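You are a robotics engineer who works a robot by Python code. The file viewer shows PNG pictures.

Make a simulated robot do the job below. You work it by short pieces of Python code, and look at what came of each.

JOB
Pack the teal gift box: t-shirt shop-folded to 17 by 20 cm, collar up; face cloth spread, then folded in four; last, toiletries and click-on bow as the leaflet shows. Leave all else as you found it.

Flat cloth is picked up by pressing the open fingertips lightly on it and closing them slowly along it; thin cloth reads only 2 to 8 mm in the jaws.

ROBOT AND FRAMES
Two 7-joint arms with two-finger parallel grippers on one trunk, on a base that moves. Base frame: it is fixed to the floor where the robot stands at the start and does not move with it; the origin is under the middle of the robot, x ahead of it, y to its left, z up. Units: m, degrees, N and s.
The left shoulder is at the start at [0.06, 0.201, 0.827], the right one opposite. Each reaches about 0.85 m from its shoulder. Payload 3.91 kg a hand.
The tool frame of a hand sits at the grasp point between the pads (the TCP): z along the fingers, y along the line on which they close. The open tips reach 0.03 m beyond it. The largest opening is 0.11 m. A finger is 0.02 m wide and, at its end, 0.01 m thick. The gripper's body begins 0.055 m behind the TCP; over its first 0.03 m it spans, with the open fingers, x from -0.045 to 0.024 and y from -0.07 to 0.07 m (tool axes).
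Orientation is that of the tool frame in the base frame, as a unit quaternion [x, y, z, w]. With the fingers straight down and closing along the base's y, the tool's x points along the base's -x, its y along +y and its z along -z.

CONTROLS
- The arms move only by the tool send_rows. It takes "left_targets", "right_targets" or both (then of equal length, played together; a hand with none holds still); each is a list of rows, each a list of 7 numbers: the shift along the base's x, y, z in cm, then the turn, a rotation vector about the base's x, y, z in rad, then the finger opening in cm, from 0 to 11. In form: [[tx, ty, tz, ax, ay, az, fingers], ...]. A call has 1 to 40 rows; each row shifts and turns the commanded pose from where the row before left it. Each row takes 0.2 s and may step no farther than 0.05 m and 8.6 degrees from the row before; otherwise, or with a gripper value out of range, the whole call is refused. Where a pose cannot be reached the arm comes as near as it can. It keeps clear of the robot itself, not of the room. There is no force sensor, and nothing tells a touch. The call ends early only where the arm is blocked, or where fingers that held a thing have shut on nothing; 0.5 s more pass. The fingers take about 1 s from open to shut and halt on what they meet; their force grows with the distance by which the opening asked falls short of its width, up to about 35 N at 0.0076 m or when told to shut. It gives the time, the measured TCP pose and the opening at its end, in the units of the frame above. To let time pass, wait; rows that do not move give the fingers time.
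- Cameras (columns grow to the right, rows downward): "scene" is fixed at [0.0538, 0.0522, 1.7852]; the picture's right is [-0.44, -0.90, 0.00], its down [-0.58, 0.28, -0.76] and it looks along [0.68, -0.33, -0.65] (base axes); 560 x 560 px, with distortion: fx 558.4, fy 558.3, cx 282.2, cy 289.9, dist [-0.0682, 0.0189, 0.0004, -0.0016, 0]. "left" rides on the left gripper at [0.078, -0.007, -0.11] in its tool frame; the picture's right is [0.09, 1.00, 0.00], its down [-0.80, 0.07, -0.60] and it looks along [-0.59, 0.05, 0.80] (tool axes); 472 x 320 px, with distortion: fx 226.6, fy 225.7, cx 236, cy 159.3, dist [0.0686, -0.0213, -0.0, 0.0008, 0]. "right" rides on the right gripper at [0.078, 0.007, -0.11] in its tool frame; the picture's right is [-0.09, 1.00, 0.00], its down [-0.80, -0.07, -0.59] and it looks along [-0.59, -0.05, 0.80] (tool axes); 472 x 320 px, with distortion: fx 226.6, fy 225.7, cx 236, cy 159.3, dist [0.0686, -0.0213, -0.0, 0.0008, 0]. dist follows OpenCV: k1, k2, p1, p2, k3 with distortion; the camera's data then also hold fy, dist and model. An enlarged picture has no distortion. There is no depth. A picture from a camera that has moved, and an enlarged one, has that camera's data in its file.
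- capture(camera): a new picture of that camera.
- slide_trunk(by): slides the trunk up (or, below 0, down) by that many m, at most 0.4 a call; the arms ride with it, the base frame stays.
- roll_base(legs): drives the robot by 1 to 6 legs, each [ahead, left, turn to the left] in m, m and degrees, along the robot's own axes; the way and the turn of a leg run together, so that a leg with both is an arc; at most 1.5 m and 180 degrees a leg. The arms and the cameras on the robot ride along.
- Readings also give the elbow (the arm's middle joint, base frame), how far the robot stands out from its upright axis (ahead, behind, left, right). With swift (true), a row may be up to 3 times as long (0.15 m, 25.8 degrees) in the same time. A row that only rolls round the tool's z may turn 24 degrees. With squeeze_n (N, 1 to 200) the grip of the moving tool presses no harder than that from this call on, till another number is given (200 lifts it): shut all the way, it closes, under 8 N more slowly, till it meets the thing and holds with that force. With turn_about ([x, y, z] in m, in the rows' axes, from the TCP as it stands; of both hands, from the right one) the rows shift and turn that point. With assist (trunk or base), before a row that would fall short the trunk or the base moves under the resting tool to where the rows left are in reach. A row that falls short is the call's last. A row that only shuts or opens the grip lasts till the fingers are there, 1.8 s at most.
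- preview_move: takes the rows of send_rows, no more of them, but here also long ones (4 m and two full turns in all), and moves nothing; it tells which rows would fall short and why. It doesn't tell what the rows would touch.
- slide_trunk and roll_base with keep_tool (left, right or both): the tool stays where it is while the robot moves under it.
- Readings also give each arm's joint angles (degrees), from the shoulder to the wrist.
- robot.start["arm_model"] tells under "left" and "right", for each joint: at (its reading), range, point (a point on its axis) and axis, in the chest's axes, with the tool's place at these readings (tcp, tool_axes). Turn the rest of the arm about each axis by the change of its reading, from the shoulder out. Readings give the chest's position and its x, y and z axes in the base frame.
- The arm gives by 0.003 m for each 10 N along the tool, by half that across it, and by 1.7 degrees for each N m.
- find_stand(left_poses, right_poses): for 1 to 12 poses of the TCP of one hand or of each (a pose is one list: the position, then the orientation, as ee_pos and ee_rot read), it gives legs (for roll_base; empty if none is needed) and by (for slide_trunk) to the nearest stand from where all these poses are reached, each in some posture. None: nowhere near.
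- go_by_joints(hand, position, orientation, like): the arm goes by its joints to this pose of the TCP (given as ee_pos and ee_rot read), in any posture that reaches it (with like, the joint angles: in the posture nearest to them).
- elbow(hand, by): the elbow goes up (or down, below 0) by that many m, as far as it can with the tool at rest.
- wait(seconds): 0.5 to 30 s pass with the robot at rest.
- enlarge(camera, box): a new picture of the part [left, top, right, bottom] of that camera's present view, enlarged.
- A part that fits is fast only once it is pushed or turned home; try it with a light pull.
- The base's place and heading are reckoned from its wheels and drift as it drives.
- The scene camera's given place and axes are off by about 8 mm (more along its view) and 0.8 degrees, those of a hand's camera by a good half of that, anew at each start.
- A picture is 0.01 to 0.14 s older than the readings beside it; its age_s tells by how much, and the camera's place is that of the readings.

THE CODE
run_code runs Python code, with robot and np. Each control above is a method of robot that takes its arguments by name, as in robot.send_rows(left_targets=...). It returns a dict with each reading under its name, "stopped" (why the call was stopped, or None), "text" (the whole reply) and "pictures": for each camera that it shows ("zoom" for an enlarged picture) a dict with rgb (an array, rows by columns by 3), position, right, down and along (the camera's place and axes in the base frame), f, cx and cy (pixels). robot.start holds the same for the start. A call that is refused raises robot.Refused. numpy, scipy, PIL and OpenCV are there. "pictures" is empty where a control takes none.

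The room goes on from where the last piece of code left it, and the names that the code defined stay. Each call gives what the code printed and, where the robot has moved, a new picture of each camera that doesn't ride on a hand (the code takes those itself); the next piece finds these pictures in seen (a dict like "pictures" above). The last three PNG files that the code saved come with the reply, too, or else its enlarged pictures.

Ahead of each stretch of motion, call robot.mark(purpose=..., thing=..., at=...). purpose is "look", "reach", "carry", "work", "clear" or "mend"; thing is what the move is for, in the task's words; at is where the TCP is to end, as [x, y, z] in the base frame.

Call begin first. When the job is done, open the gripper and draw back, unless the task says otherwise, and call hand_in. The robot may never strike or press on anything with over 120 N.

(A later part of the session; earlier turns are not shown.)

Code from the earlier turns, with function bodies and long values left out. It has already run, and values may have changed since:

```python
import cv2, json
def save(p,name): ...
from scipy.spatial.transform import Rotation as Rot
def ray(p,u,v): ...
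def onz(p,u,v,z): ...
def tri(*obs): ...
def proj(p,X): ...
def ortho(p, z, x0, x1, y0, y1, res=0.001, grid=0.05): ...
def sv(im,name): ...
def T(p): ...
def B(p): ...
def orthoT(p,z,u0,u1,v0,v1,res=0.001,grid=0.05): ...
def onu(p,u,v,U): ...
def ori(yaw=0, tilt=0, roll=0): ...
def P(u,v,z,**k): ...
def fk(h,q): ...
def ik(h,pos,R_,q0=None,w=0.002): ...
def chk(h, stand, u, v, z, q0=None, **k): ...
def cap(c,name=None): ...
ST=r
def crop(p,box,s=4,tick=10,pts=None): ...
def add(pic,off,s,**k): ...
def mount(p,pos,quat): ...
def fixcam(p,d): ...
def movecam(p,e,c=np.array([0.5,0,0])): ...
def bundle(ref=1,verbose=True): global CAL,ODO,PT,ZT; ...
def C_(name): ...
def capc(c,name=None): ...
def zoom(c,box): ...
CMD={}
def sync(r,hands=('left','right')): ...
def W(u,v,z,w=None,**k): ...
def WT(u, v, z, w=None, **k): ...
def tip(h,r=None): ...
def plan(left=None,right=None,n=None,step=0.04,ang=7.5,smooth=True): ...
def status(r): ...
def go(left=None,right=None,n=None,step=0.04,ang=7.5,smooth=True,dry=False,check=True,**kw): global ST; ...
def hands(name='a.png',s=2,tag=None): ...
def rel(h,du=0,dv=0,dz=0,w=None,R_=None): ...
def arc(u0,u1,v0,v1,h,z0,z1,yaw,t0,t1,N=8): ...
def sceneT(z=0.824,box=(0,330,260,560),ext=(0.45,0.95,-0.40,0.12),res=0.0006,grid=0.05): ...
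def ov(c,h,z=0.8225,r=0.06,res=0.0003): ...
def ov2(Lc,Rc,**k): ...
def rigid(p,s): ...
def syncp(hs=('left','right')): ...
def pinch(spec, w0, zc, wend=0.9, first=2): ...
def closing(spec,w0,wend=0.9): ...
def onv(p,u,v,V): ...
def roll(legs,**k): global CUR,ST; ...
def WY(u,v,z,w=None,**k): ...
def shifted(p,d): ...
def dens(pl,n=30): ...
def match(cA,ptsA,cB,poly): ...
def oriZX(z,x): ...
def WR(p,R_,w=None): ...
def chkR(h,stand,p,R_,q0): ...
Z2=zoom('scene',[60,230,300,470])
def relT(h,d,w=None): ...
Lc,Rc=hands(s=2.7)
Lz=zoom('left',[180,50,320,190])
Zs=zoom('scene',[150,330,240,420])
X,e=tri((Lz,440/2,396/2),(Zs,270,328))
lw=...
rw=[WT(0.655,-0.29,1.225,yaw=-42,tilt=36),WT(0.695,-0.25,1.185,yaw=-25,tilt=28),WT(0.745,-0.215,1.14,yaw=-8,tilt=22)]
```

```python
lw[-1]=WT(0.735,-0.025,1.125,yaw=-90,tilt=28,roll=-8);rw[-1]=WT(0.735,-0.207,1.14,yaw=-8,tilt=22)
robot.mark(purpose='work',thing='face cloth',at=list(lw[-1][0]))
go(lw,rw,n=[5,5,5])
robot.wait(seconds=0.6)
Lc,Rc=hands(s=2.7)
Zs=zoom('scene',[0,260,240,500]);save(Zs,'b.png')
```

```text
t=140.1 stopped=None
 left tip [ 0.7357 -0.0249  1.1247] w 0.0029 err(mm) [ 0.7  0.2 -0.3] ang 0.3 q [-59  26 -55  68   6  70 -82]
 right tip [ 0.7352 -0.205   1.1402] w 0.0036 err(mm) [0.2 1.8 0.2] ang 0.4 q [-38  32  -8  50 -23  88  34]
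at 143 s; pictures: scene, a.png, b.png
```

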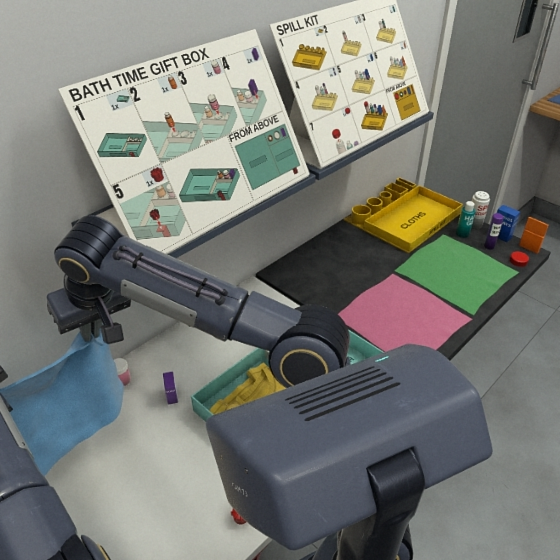

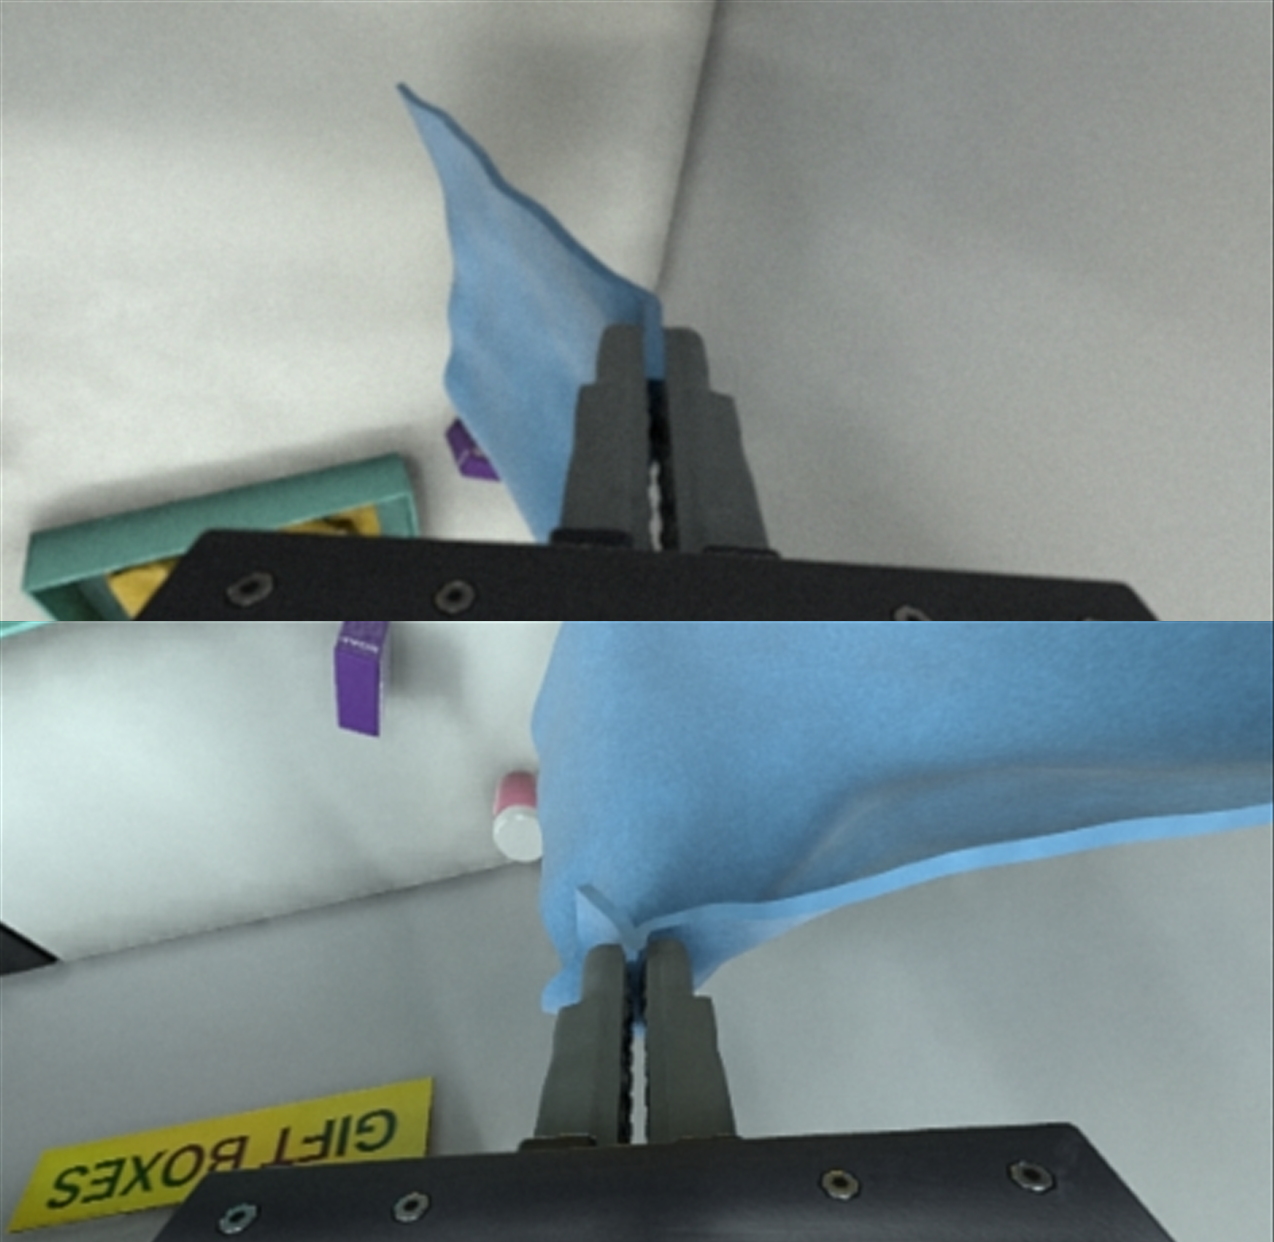

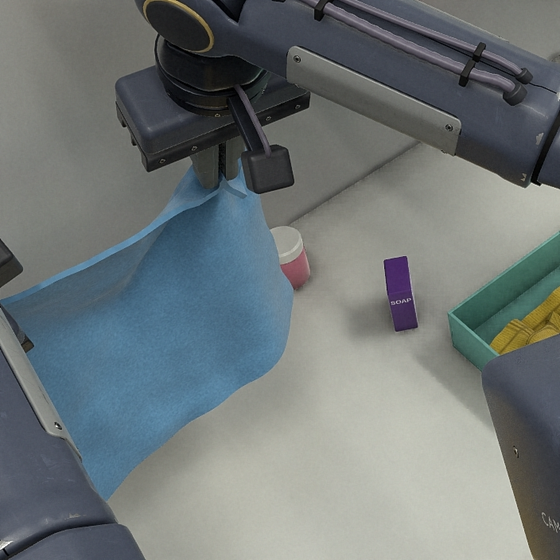

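```python
pathL=[(0.775,1.085,28),(0.772,1.062,28),(0.735,1.035,29),(0.69,0.992,31),(0.645,0.94,33),(0.605,0.89,35),(0.574,0.852,37),(0.558,0.835,38)]
pathR=[(0.773,1.097,20),(0.768,1.073,20),(0.73,1.044,18),(0.684,0.998,15),(0.638,0.943,11),(0.596,0.89,6),(0.563,0.848,2),(0.545,0.8285,0)]
lw=[WT(u,-0.023,z,yaw=-90,tilt=t,roll=-6) for u,z,t in pathL];rw=[WT(u,-0.208,z,yaw=-5,tilt=t) for u,z,t in pathR]
go(lw,rw,n=[2,1,2,2,2,2,2,2])
Lc,Rc=hands(s=2.7)
sv(sceneT(ext=(0.45,0.9,-0.36,0.08)),'b.png')
```

```text
t=145.9 stopped=None
 left tip [ 0.5573 -0.0235  0.8347] w 0.0028 err(mm) [-0.7 -0.5 -0.2] ang 0.3 q [-83  29 -68 146  -4  -9 -66]
 right tip [ 0.5442 -0.2061  0.8292] w 0.0036 err(mm) [-0.8  1.8  0.7] ang 0.3 q [-35  28  -7 115 -19  49  48]
at 146 s; pictures: scene, a.png, b.png
```

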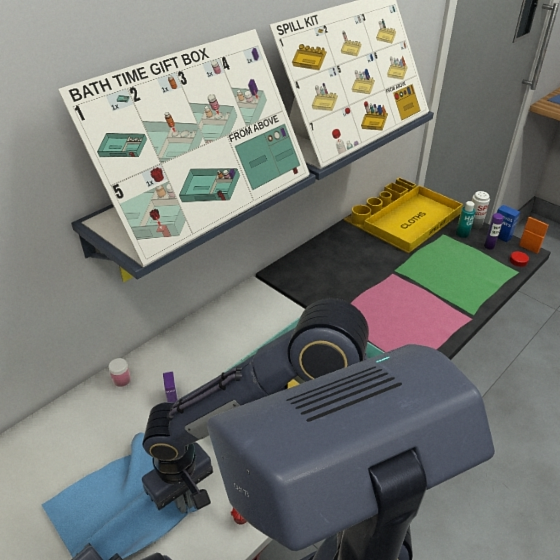

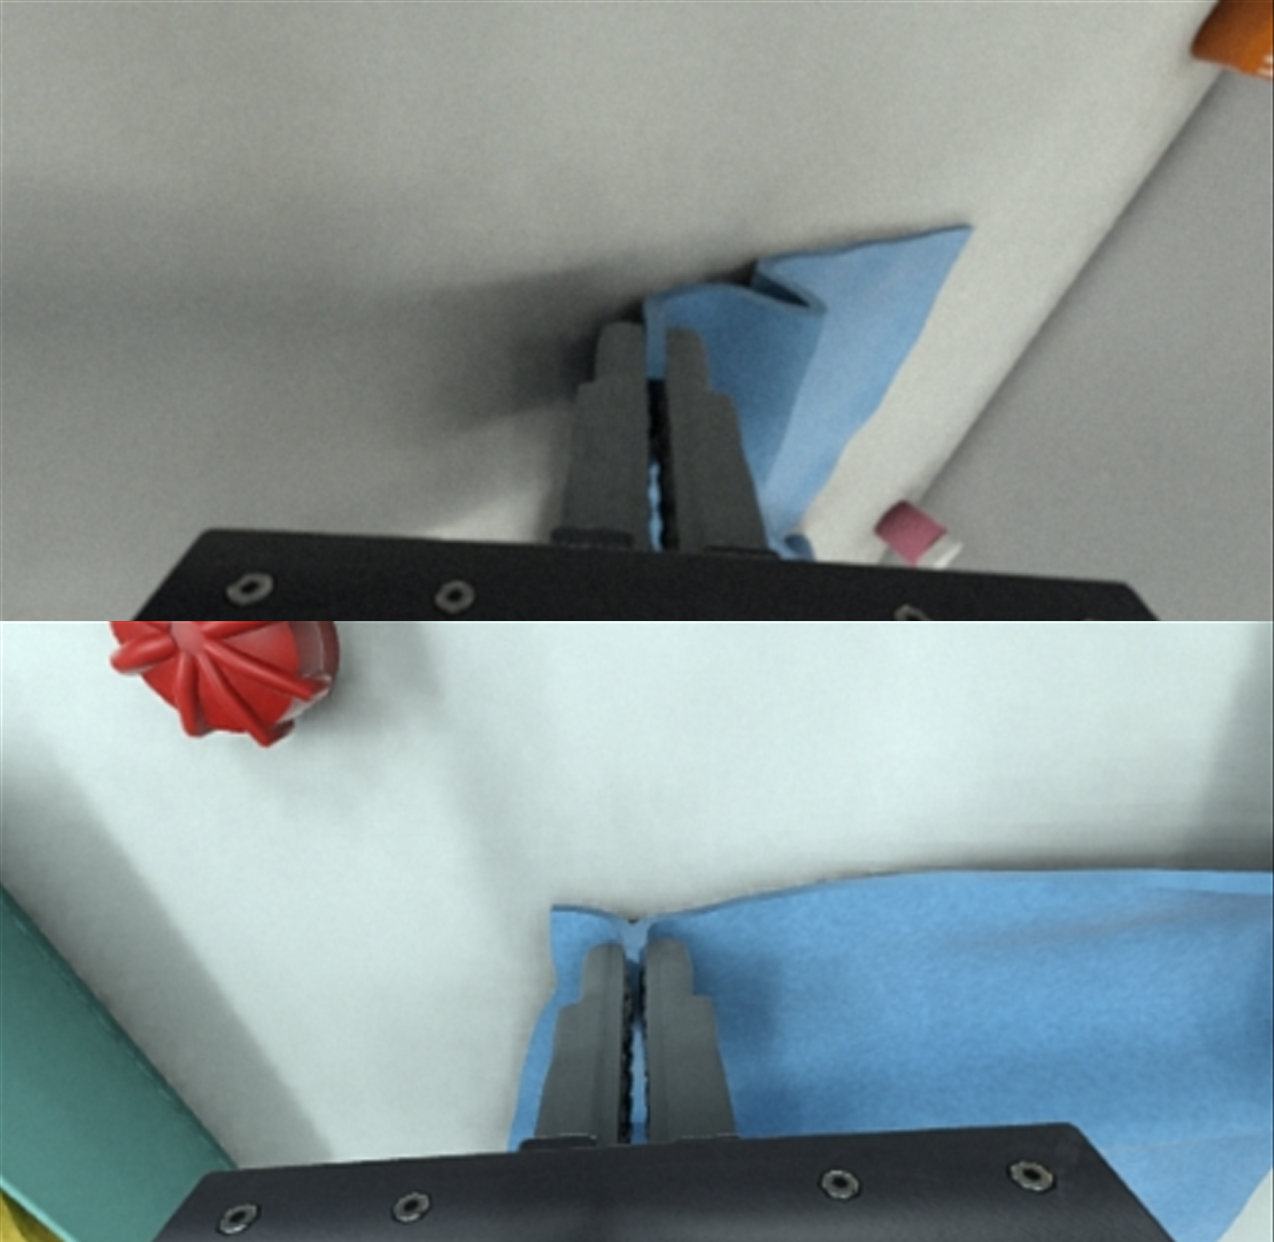

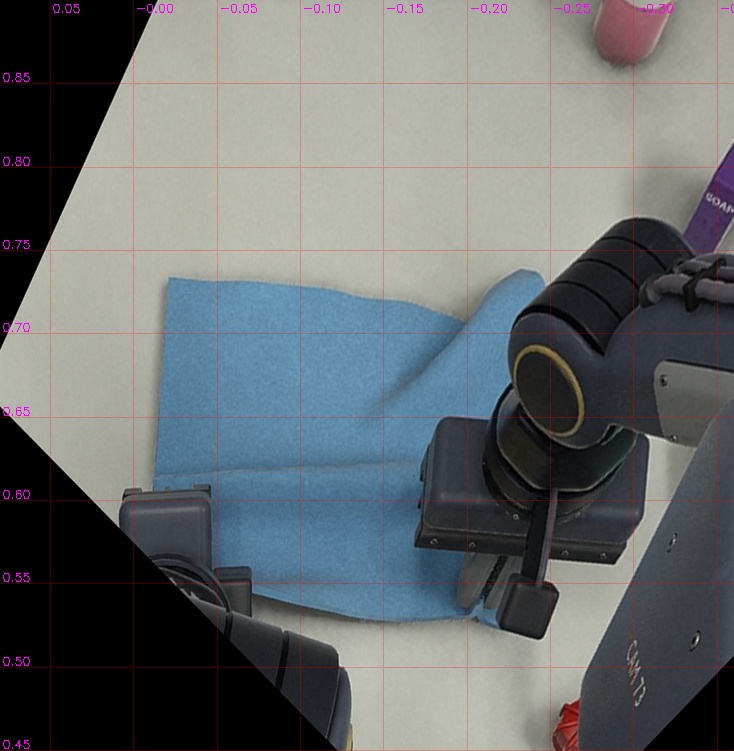

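```python
Zs=zoom('scene',[90,415,190,515]);save(Zs,'a.png')
Lz=zoom('left',[230,70,370,215]);sv(cv2.resize(Lz['rgb'].astype(np.uint8),None,fx=2,fy=2,interpolation=cv2.INTER_CUBIC),'b.png')
sv(np.hstack([orthoT(Lc,0.824,0.5,0.8,-0.3,0.02,res=0.0005),orthoT(Rc,0.824,0.5,0.8,-0.3,0.02,res=0.0005)]),'c.png')
```

```text
at 146 s; pictures: a.png, b.png, c.png
```

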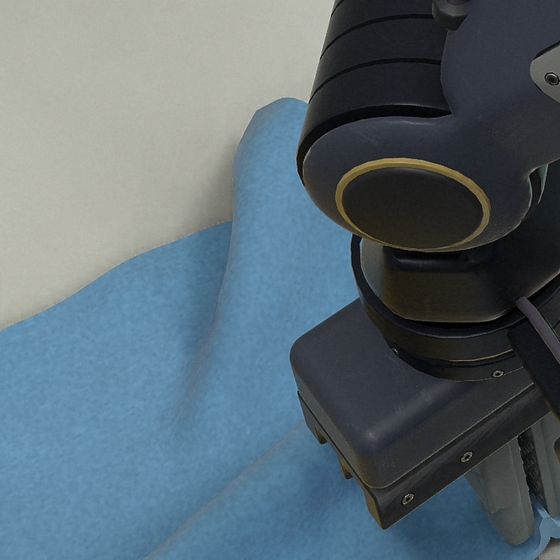

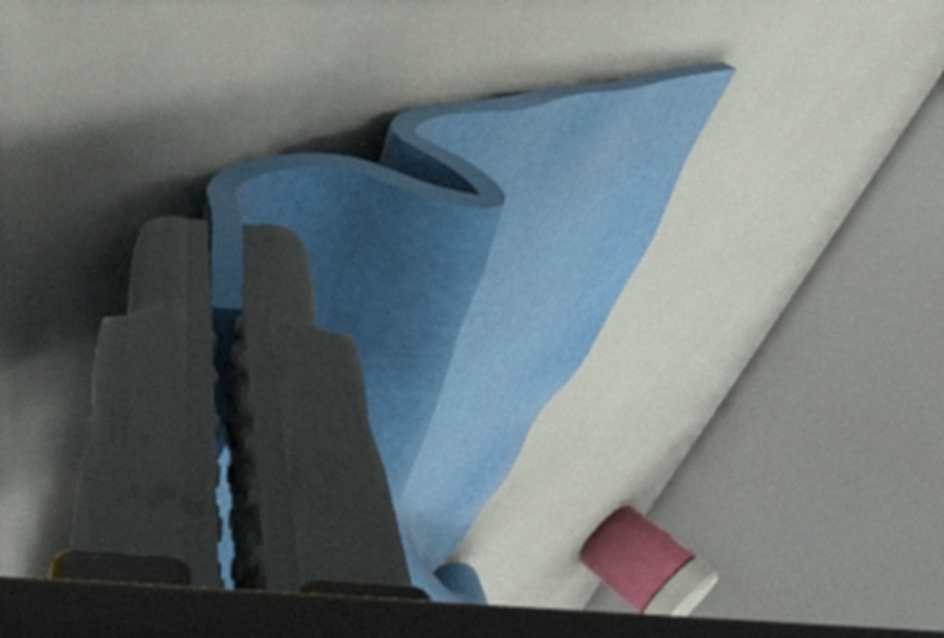

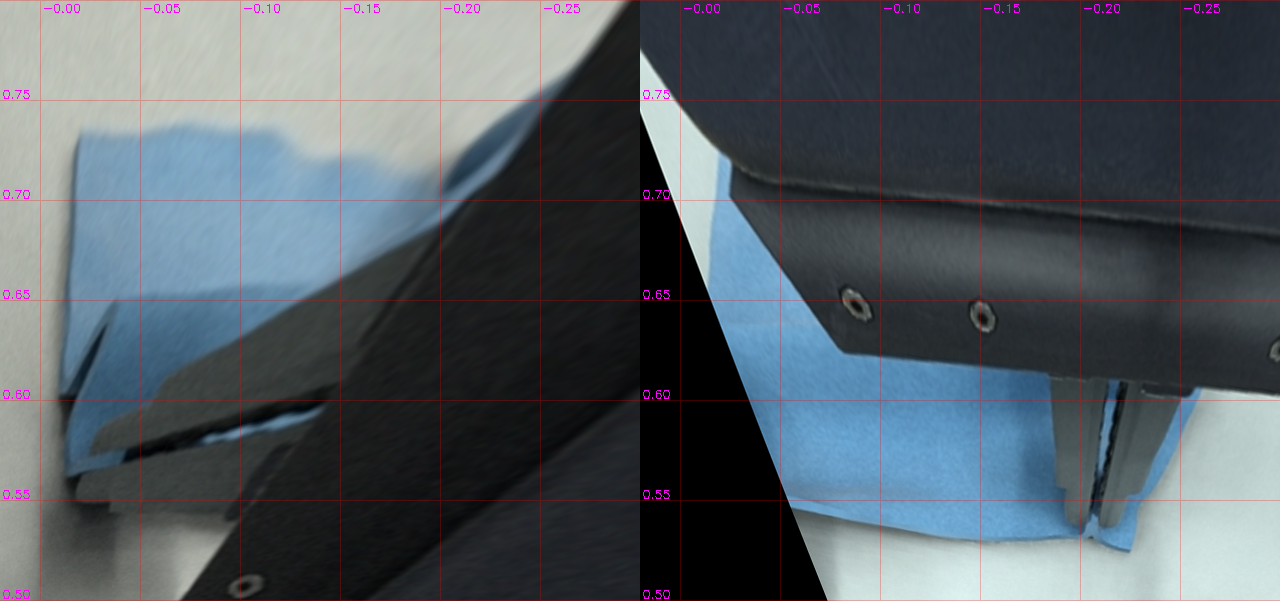

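```python
lw=[WT(0.535,-0.014,0.846,yaw=-90,tilt=30,roll=-6),WT(0.508,-0.003,0.843,yaw=-90,tilt=22,roll=-6),WT(0.494,0.003,0.833,yaw=-90,tilt=19,roll=-6)]
rw=[WT(0.523,-0.199,0.84,yaw=-3),WT(0.497,-0.189,0.837,yaw=0),WT(0.483,-0.184,0.8275,yaw=0)]
go(lw,rw,n=[2,2,2])
Lc,Rc=hands(s=2.7)
sv(sceneT(ext=(0.45,0.9,-0.36,0.08)),'b.png')
```

```text
t=147.7 stopped=None
 left tip [0.4939 0.0033 0.833 ] w 0.0028 err(mm) [-0.   0.2 -0. ] ang 0.2 q [-99  14 -87 143  -9  20 -71]
 right tip [ 0.4828 -0.1816  0.8282] w 0.0036 err(mm) [-0.1  2.4  0.7] ang 0.1 q [-42  25  -4 122 -19  47  53]
at 148 s; pictures: scene, a.png, b.png
```

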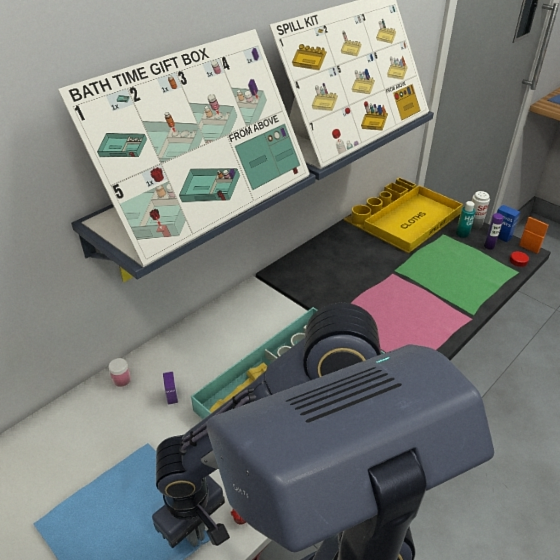

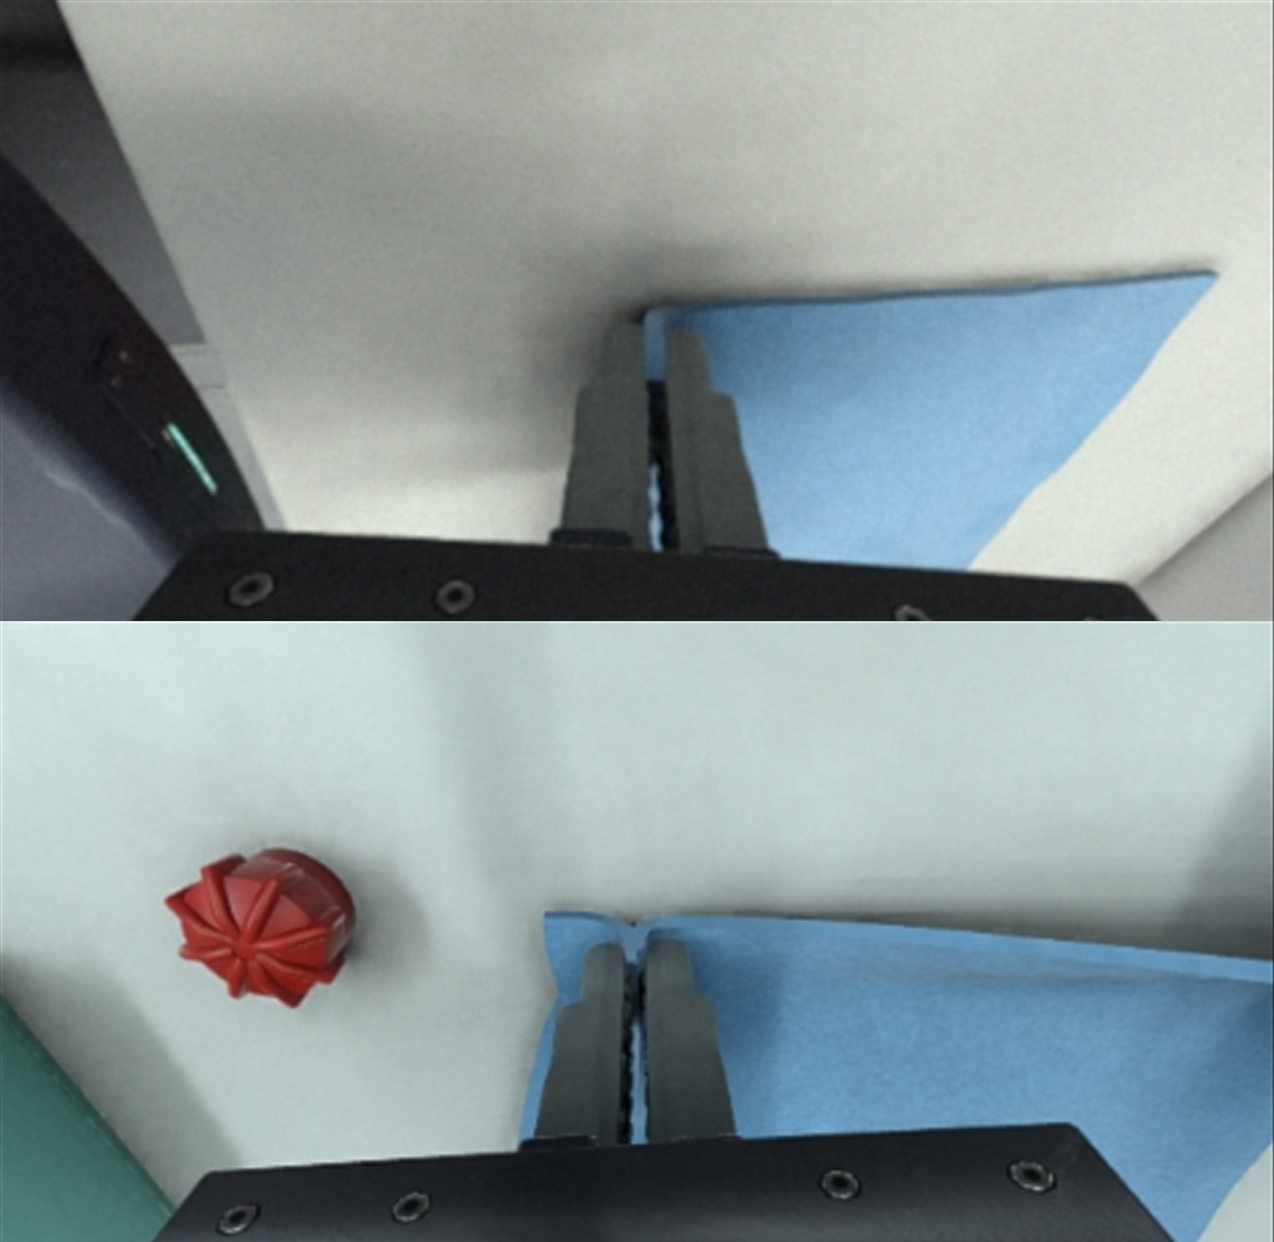

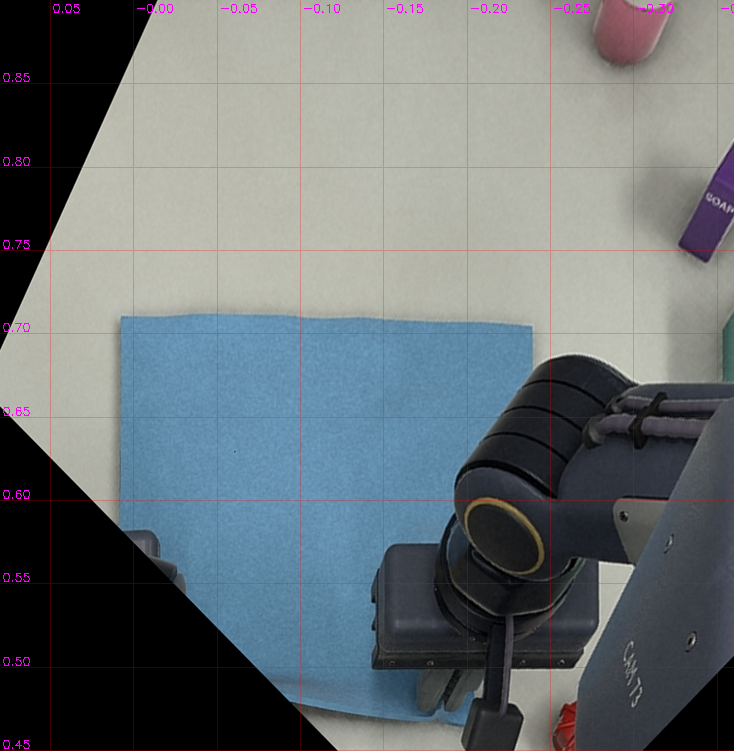

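```python
syncp(('right',))
lw=[WT(0.494,0.003,0.833,0,yaw=-90,tilt=19,roll=-6),WT(0.488,0.003,0.834,2.6,yaw=-90,tilt=19,roll=-6),WT(0.482,0.003,0.842,2.8,yaw=-90,tilt=18,roll=-6),WT(0.476,0.003,0.875,3.2,yaw=-88,tilt=12,roll=-4)]
rw=[WT(0.4828,-0.1816,0.8222,0,yaw=0),WT(0.4828,-0.1966,0.8222,3.3,yaw=0),WT(0.4828,-0.1966,0.8225,3.3,yaw=0),WT(0.486,-0.1966,0.86,3.3,yaw=0)]
robot.mark(purpose='clear',thing='face cloth',at=list(lw[-1][0]))
go(lw,rw,n=[1,5,1,2],smooth=False)
lw=[WT(0.487,-0.05,0.895,4.2,yaw=-45,tilt=4),WT(0.484,-0.116,0.885,4.2,yaw=0)]
rw=[WT(0.61,-0.19,0.895,4.2,yaw=0),WT(0.695,-0.116,0.885,4.2,yaw=0)]
robot.mark(purpose='reach',thing='face cloth',at=list(WT(0.484,-0.116,0.824)[0]))
go(lw,rw,n=[6,6])
Lc,Rc=hands(s=2.7)
sv(sceneT(ext=(0.40,0.85,-0.36,0.08)),'b.png')
sv(np.vstack([orthoT(Rc,0.8235,0.60,0.76,-0.28,0.05,res=0.0004),orthoT(Lc,0.8235,0.42,0.60,-0.28,0.05,res=0.0004)]),'c.png')
```

```text
t=150.4 stopped=None
 left tip [0.4759 0.0028 0.8753] w 0.0328 err(mm) [-0.1 -0.2  0.3] ang 0.1 q [-122   19 -108  136    0   41  -76]
 right tip [ 0.485  -0.1963  0.8597] w 0.0325 err(mm) [-0.9  0.2 -0.3] ang 0.3 q [-41  19  -4 121 -18  53  50]
t=153.6 stopped=None
 left tip [ 0.484  -0.1163  0.8844] w 0.0407 err(mm) [-0.  -0.3 -0.6] ang 0.1 q [-97  42 -75 117  26  61   9]
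 right tip [ 0.6942 -0.116   0.8847] w 0.0426 err(mm) [-0.9 -0.1 -0.3] ang 0.4 q [-33  49  -4  69 -15  72  36]
at 154 s; pictures: scene, a.png, b.png, c.png
```

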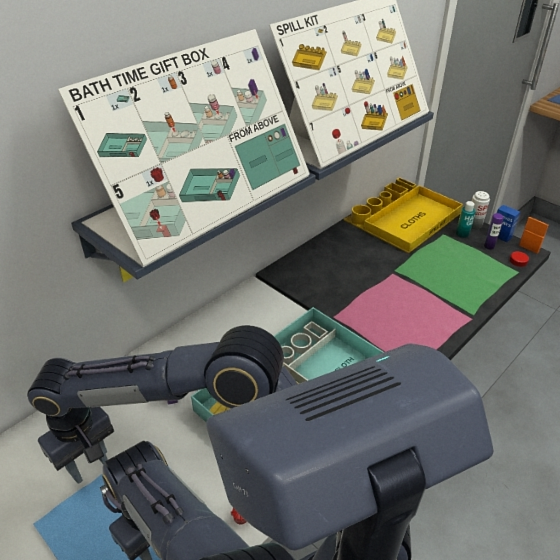

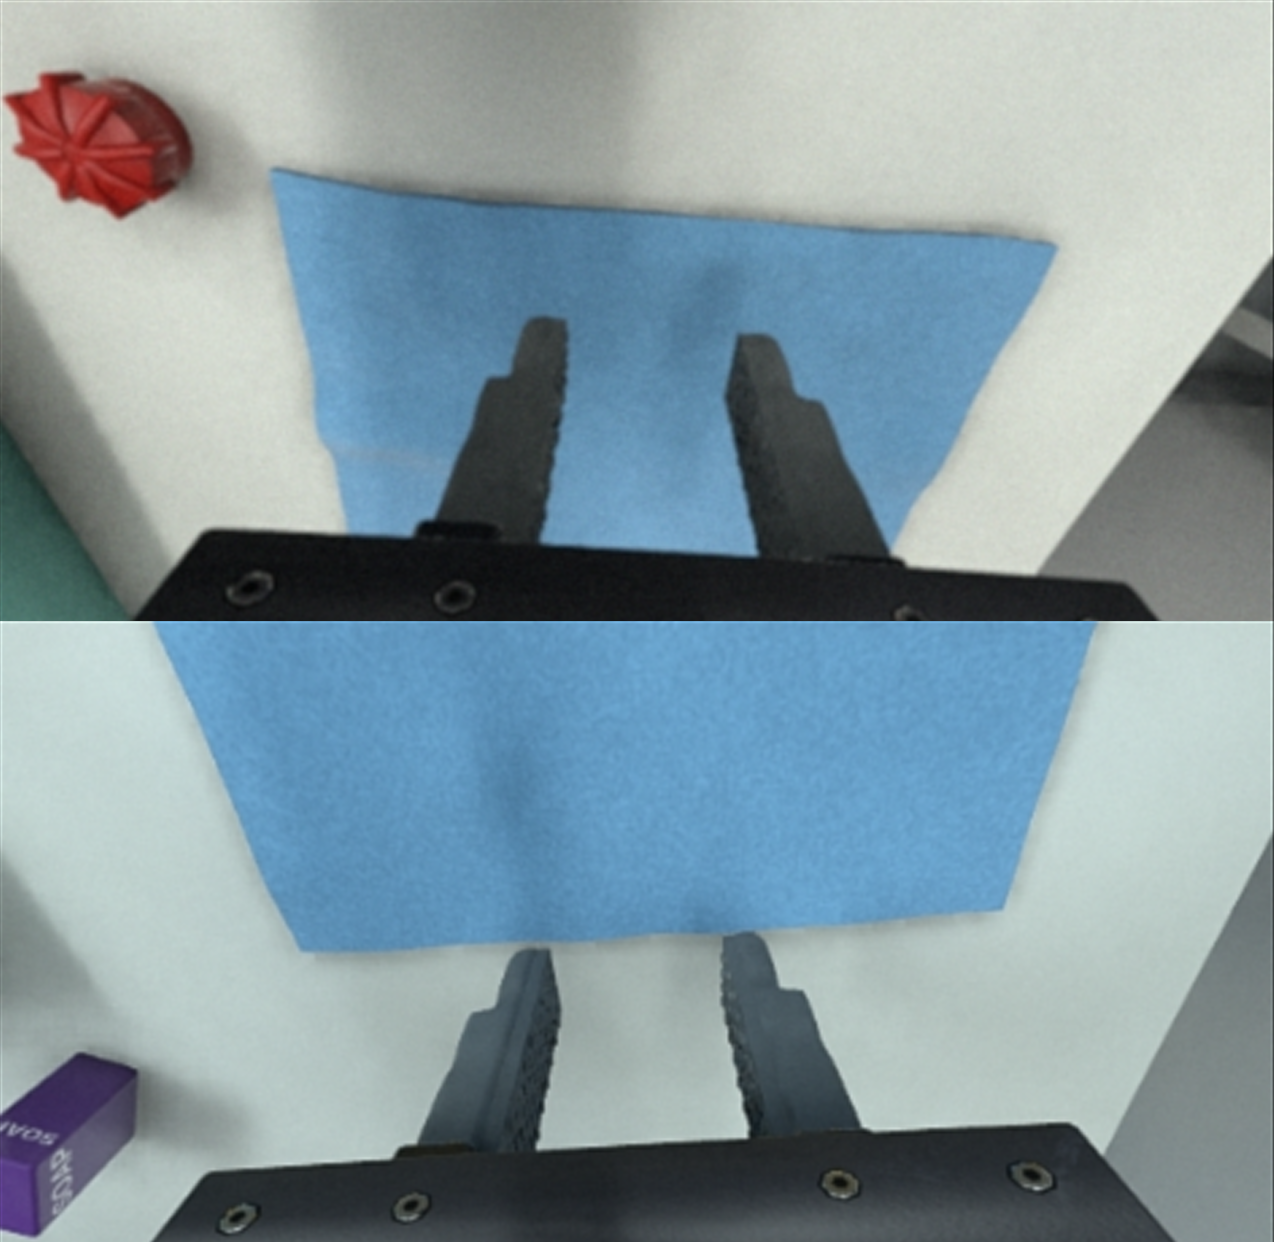

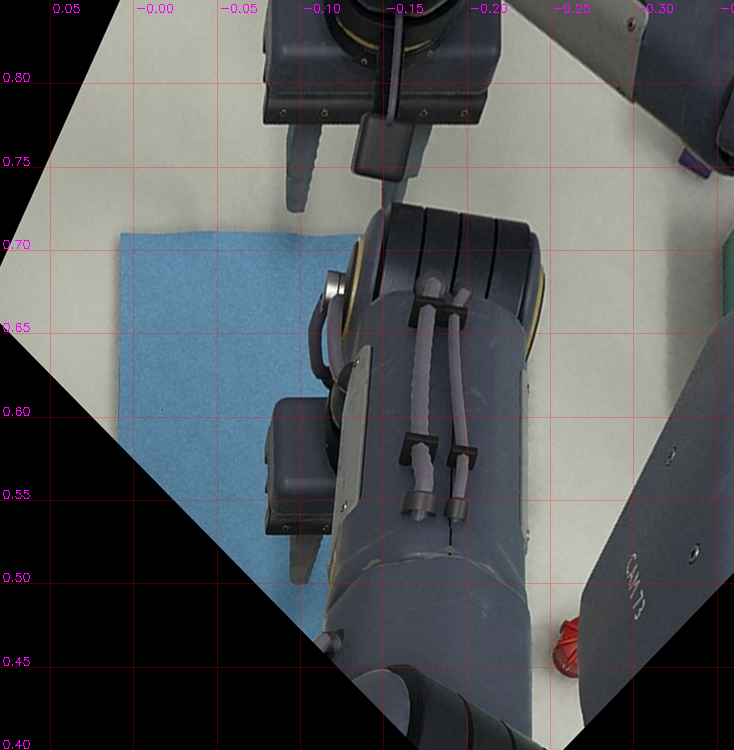

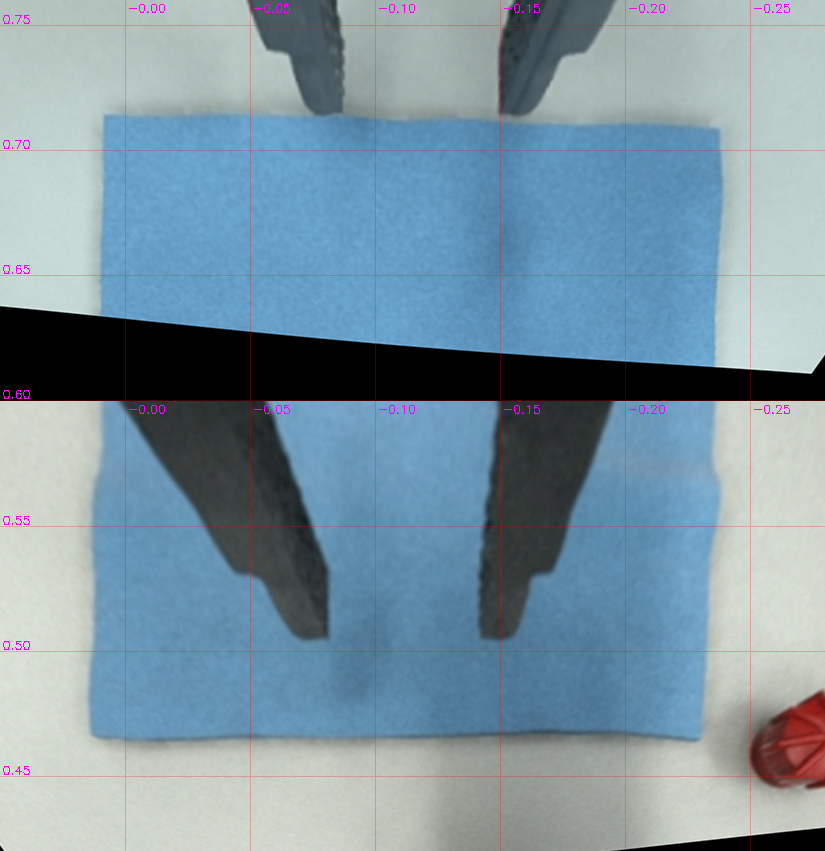

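```python
syncp()
go([WT(0.480,-0.1085,0.836,yaw=-1),WT(0.480,-0.1085,0.8210,yaw=-1)],[WT(0.698,-0.1148,0.836,yaw=-1),WT(0.698,-0.1148,0.8210,yaw=-1)],n=[2,2])
closing({'left':(0,0),'right':(0,0)},4.2,0.9)
Lc,Rc=hands(s=2.7)
sv(np.vstack([orthoT(Rc,0.8235,0.60,0.76,-0.28,0.05,res=0.0004),orthoT(Lc,0.8235,0.42,0.60,-0.28,0.05,res=0.0004)]),'c.png')
```

```text
t=154.9 stopped=None
 left tip [ 0.4802 -0.1077  0.8235] w 0.0407 err(mm) [0.2 0.7 2.5] ang 0.2 q [-89  46 -66 124  31  49   3]
 right tip [ 0.6983 -0.1148  0.8235] w 0.0426 err(mm) [ 0.3 -0.1  2.5] ang 0.2 q [-32  54  -5  73 -15  64  37]
t=162.9 stopped=None
 left tip [ 0.4801 -0.1082  0.8237] w 0.0042 err(mm) [0.1 0.3 2.2] ang 0.2 q [-89  45 -66 124  31  49   3]
 right tip [ 0.6986 -0.1149  0.8235] w 0.0059 err(mm) [ 0.5 -0.1  2. ] ang 0.1 q [-32  54  -5  73 -15  64  38]
at 163 s; pictures: scene, a.png, c.png
```

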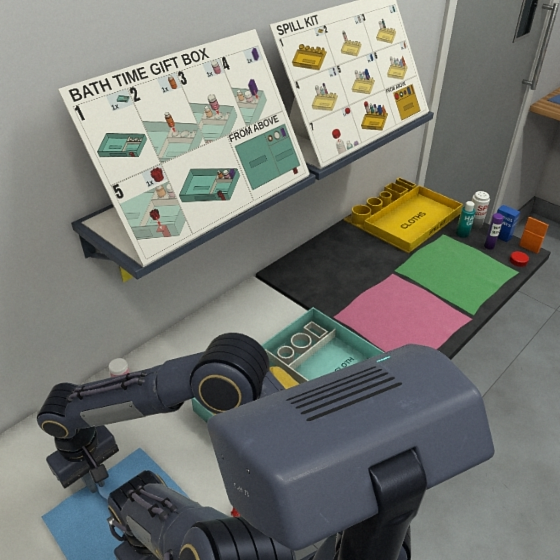

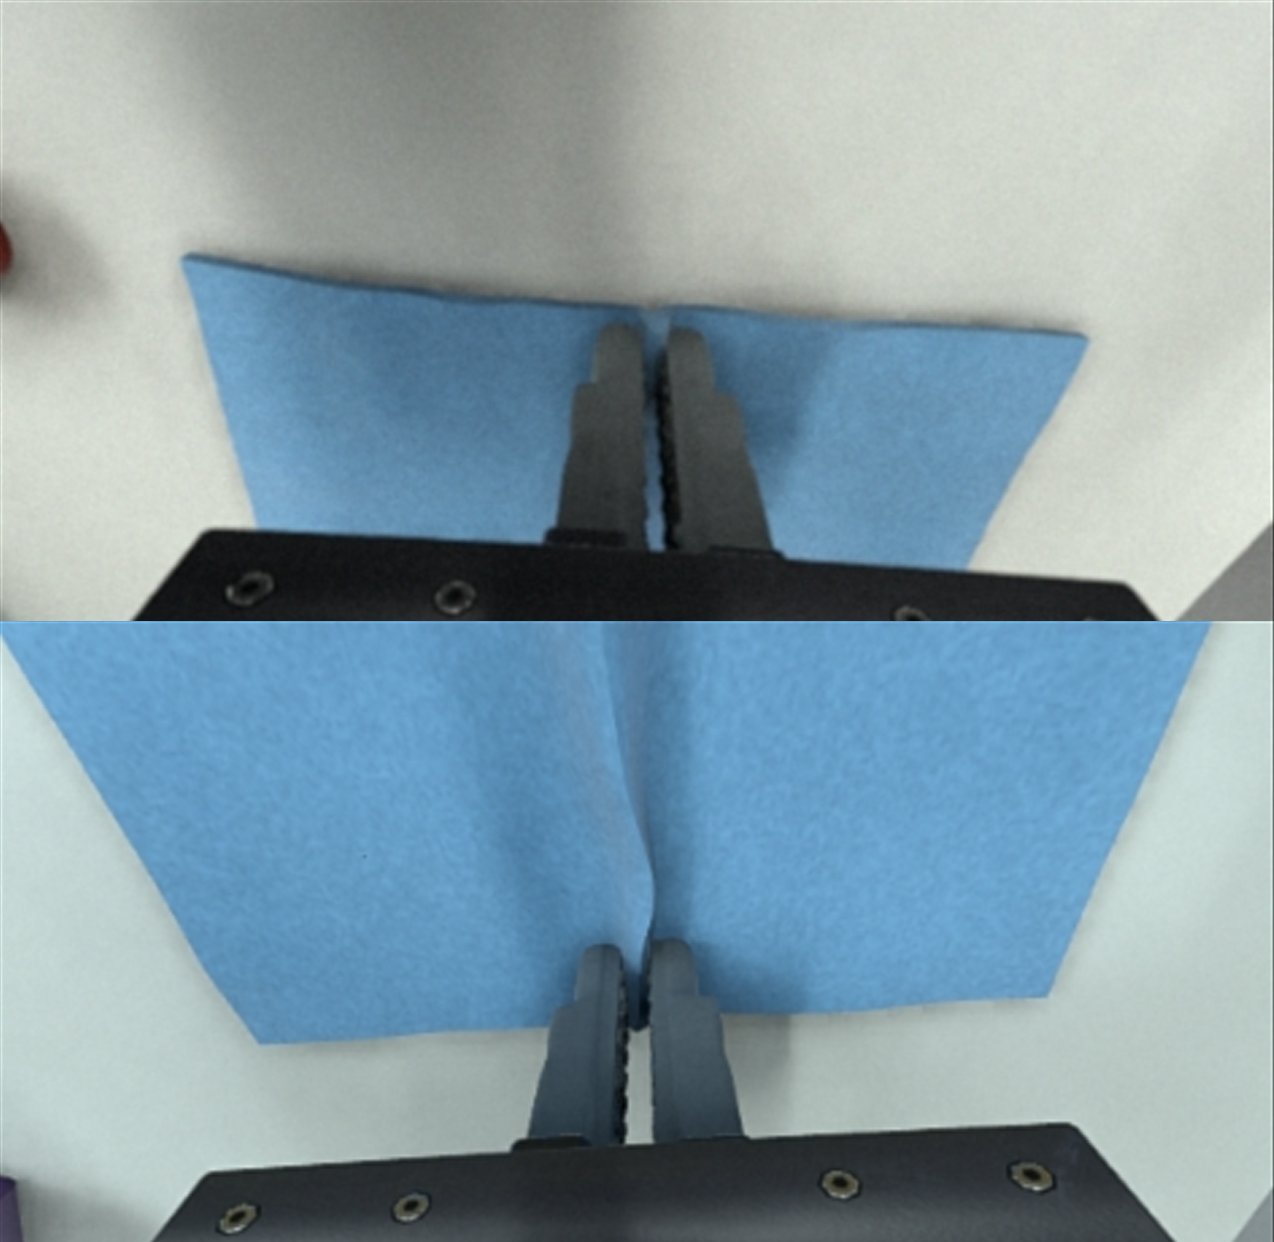

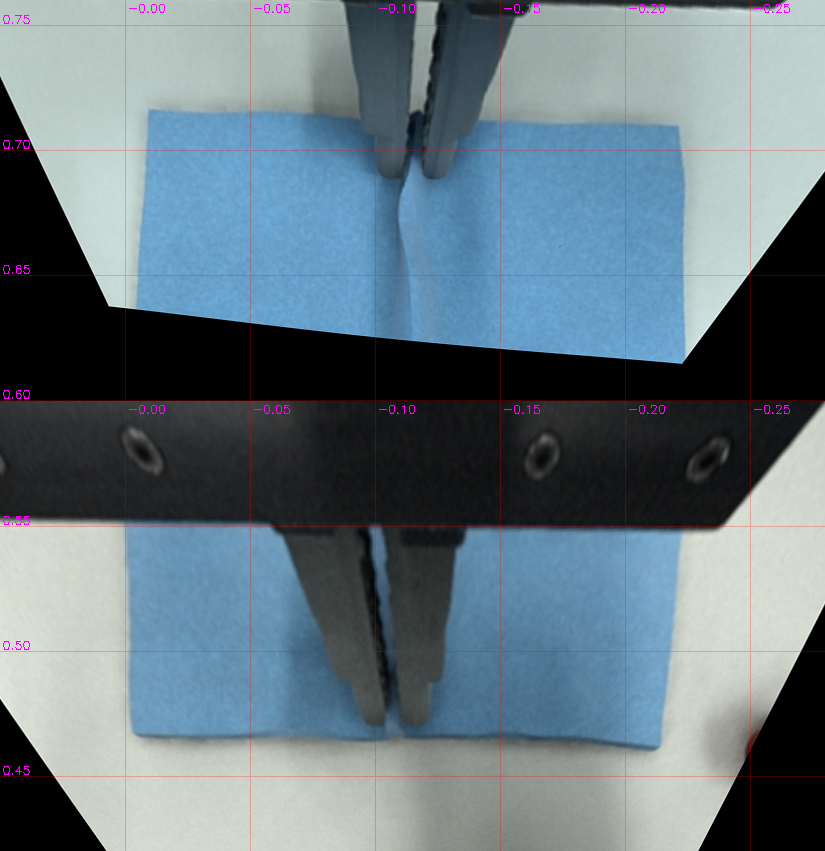

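```python
def two(p,roll=0,w=None,d=0.2185):
    return WT(p[0],p[1],p[2],w,yaw=0,roll=roll),WT(p[0]+d,p[1],p[2],w,yaw=0,roll=roll)
a=[WT(0.484,-0.108,0.86,yaw=-1),WT(0.50,-0.098,0.925,yaw=0),WT(0.52,-0.06,0.945,yaw=0)]
b=[WT(0.7025,-0.113,0.86,yaw=-1),WT(0.7185,-0.099,0.925,yaw=0),WT(0.7385,-0.06,0.945,yaw=0)]
lay=[((0.52,-0.075,0.930),0),((0.52,-0.105,0.916),3),((0.52,-0.14,0.893),6),((0.52,-0.175,0.862),9),((0.52,-0.20,0.842),12),((0.52,-0.212,0.835),12)]
la,lb=zip(*[two(p,r_) for p,r_ in lay])
go(a+list(la),b+list(lb),dry=True)
robot.mark(purpose='work',thing='face cloth',at=list(la[-1][0]))
go(a,b,n=[2,3,3])
Lc,Rc=hands(s=2.7)
save(robot.enlarge(camera='scene',box=[0,380,200,560])['pictures']['zoom'],'b.png')
```

```text
13 rows; every row is in reach
t=165.7 stopped=None
 left tip [ 0.5201 -0.0599  0.9448] w 0.0042 err(mm) [ 0.2  0.2 -0.2] ang 0.3 q [-94  35 -83 110  16  71   5]
 right tip [ 0.7386 -0.0599  0.9447] w 0.0055 err(mm) [ 0.2  0.  -0.3] ang 0.3 q [-36  62  -4  37 -13  93  35]
at 167 s; pictures: scene, a.png, b.png
```

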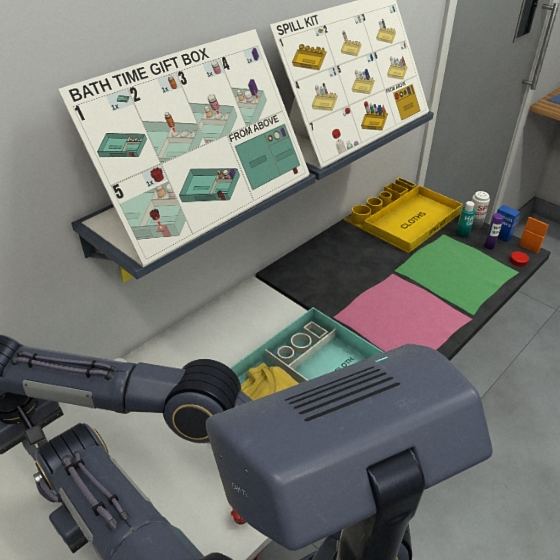

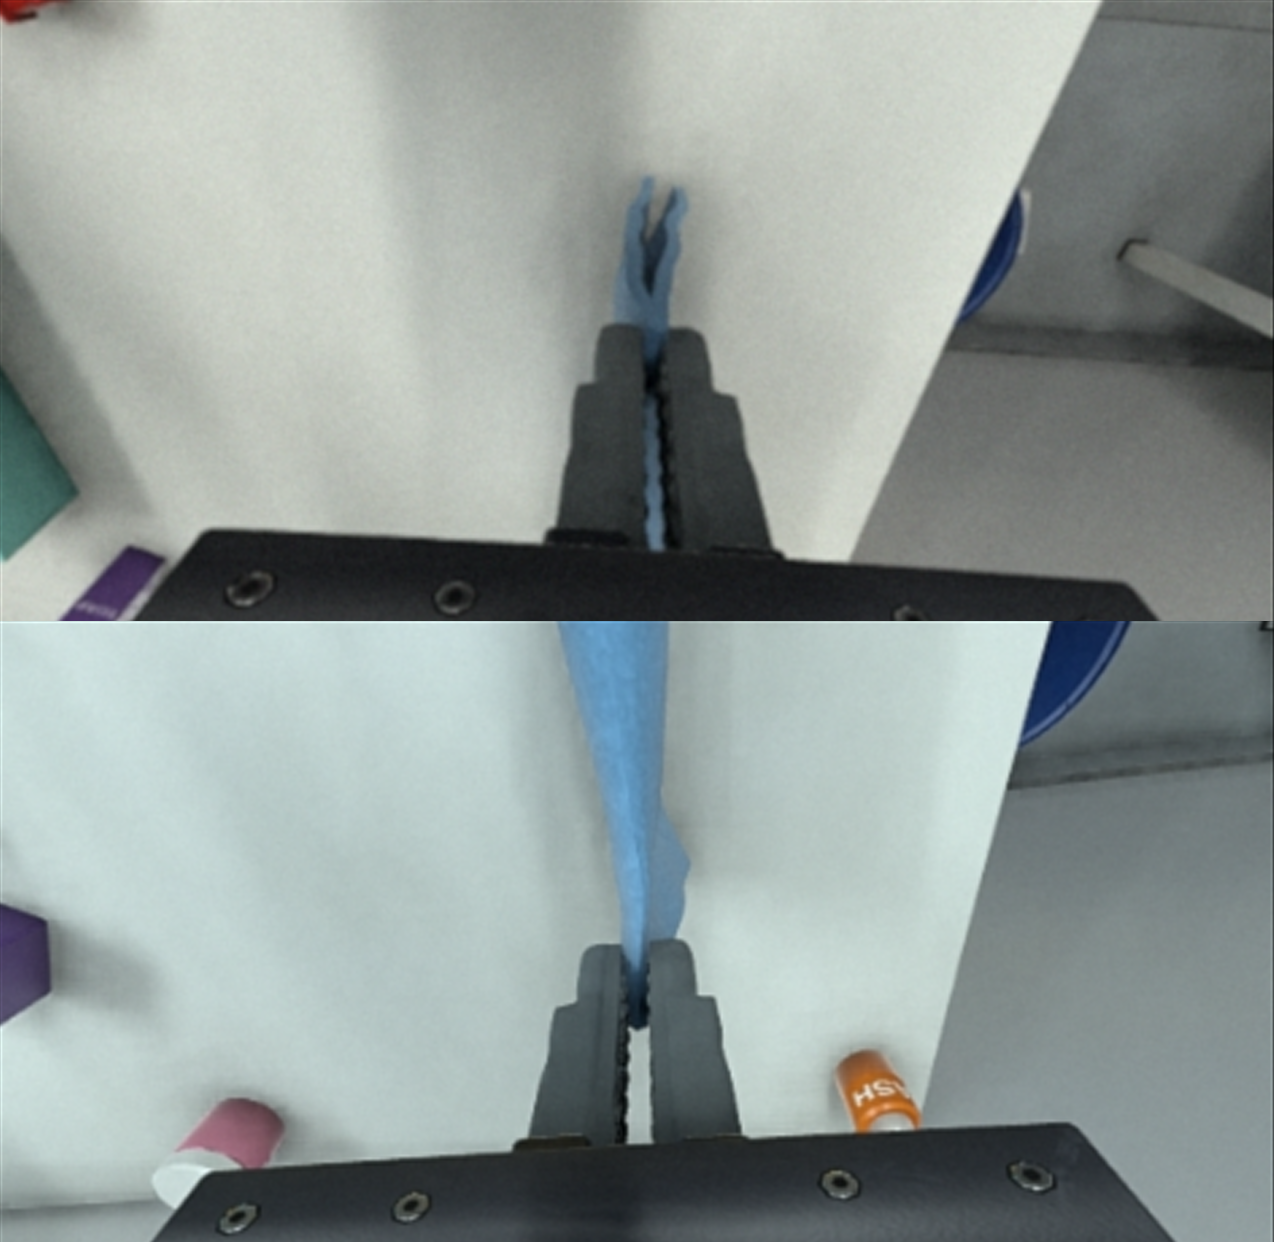

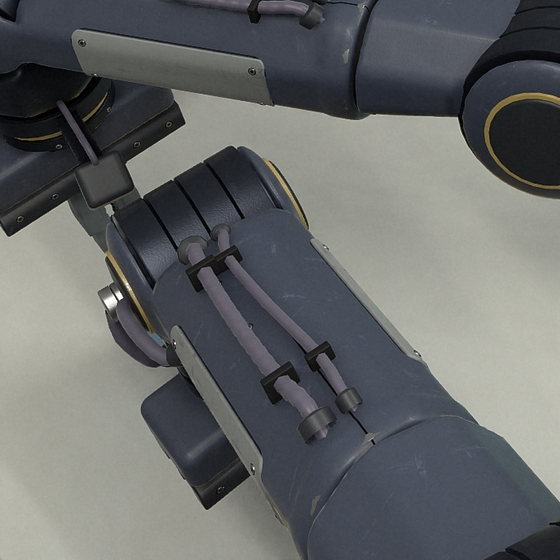

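```python
go(list(la),list(lb),n=[1,2,1,2,1,2])
Lc,Rc=hands(s=2.7)
sv(np.vstack([orthoT(Rc,0.827,0.62,0.80,-0.30,0.0,res=0.0004),orthoT(Lc,0.827,0.46,0.62,-0.30,0.0,res=0.0004)]),'c.png')
```

```text
t=170.0 stopped=None
 left tip [ 0.5201 -0.2118  0.8356] w 0.0041 err(mm) [0.  0.2 0.6] ang 0.1 q [-87  62 -58  96  27  67  23]
 right tip [ 0.7384 -0.2122  0.8352] w 0.0055 err(mm) [-0.  -0.2  0.2] ang 0.1 q [-14  46  -1  75  -8  61  18]
at 170 s; pictures: scene, a.png, c.png
```

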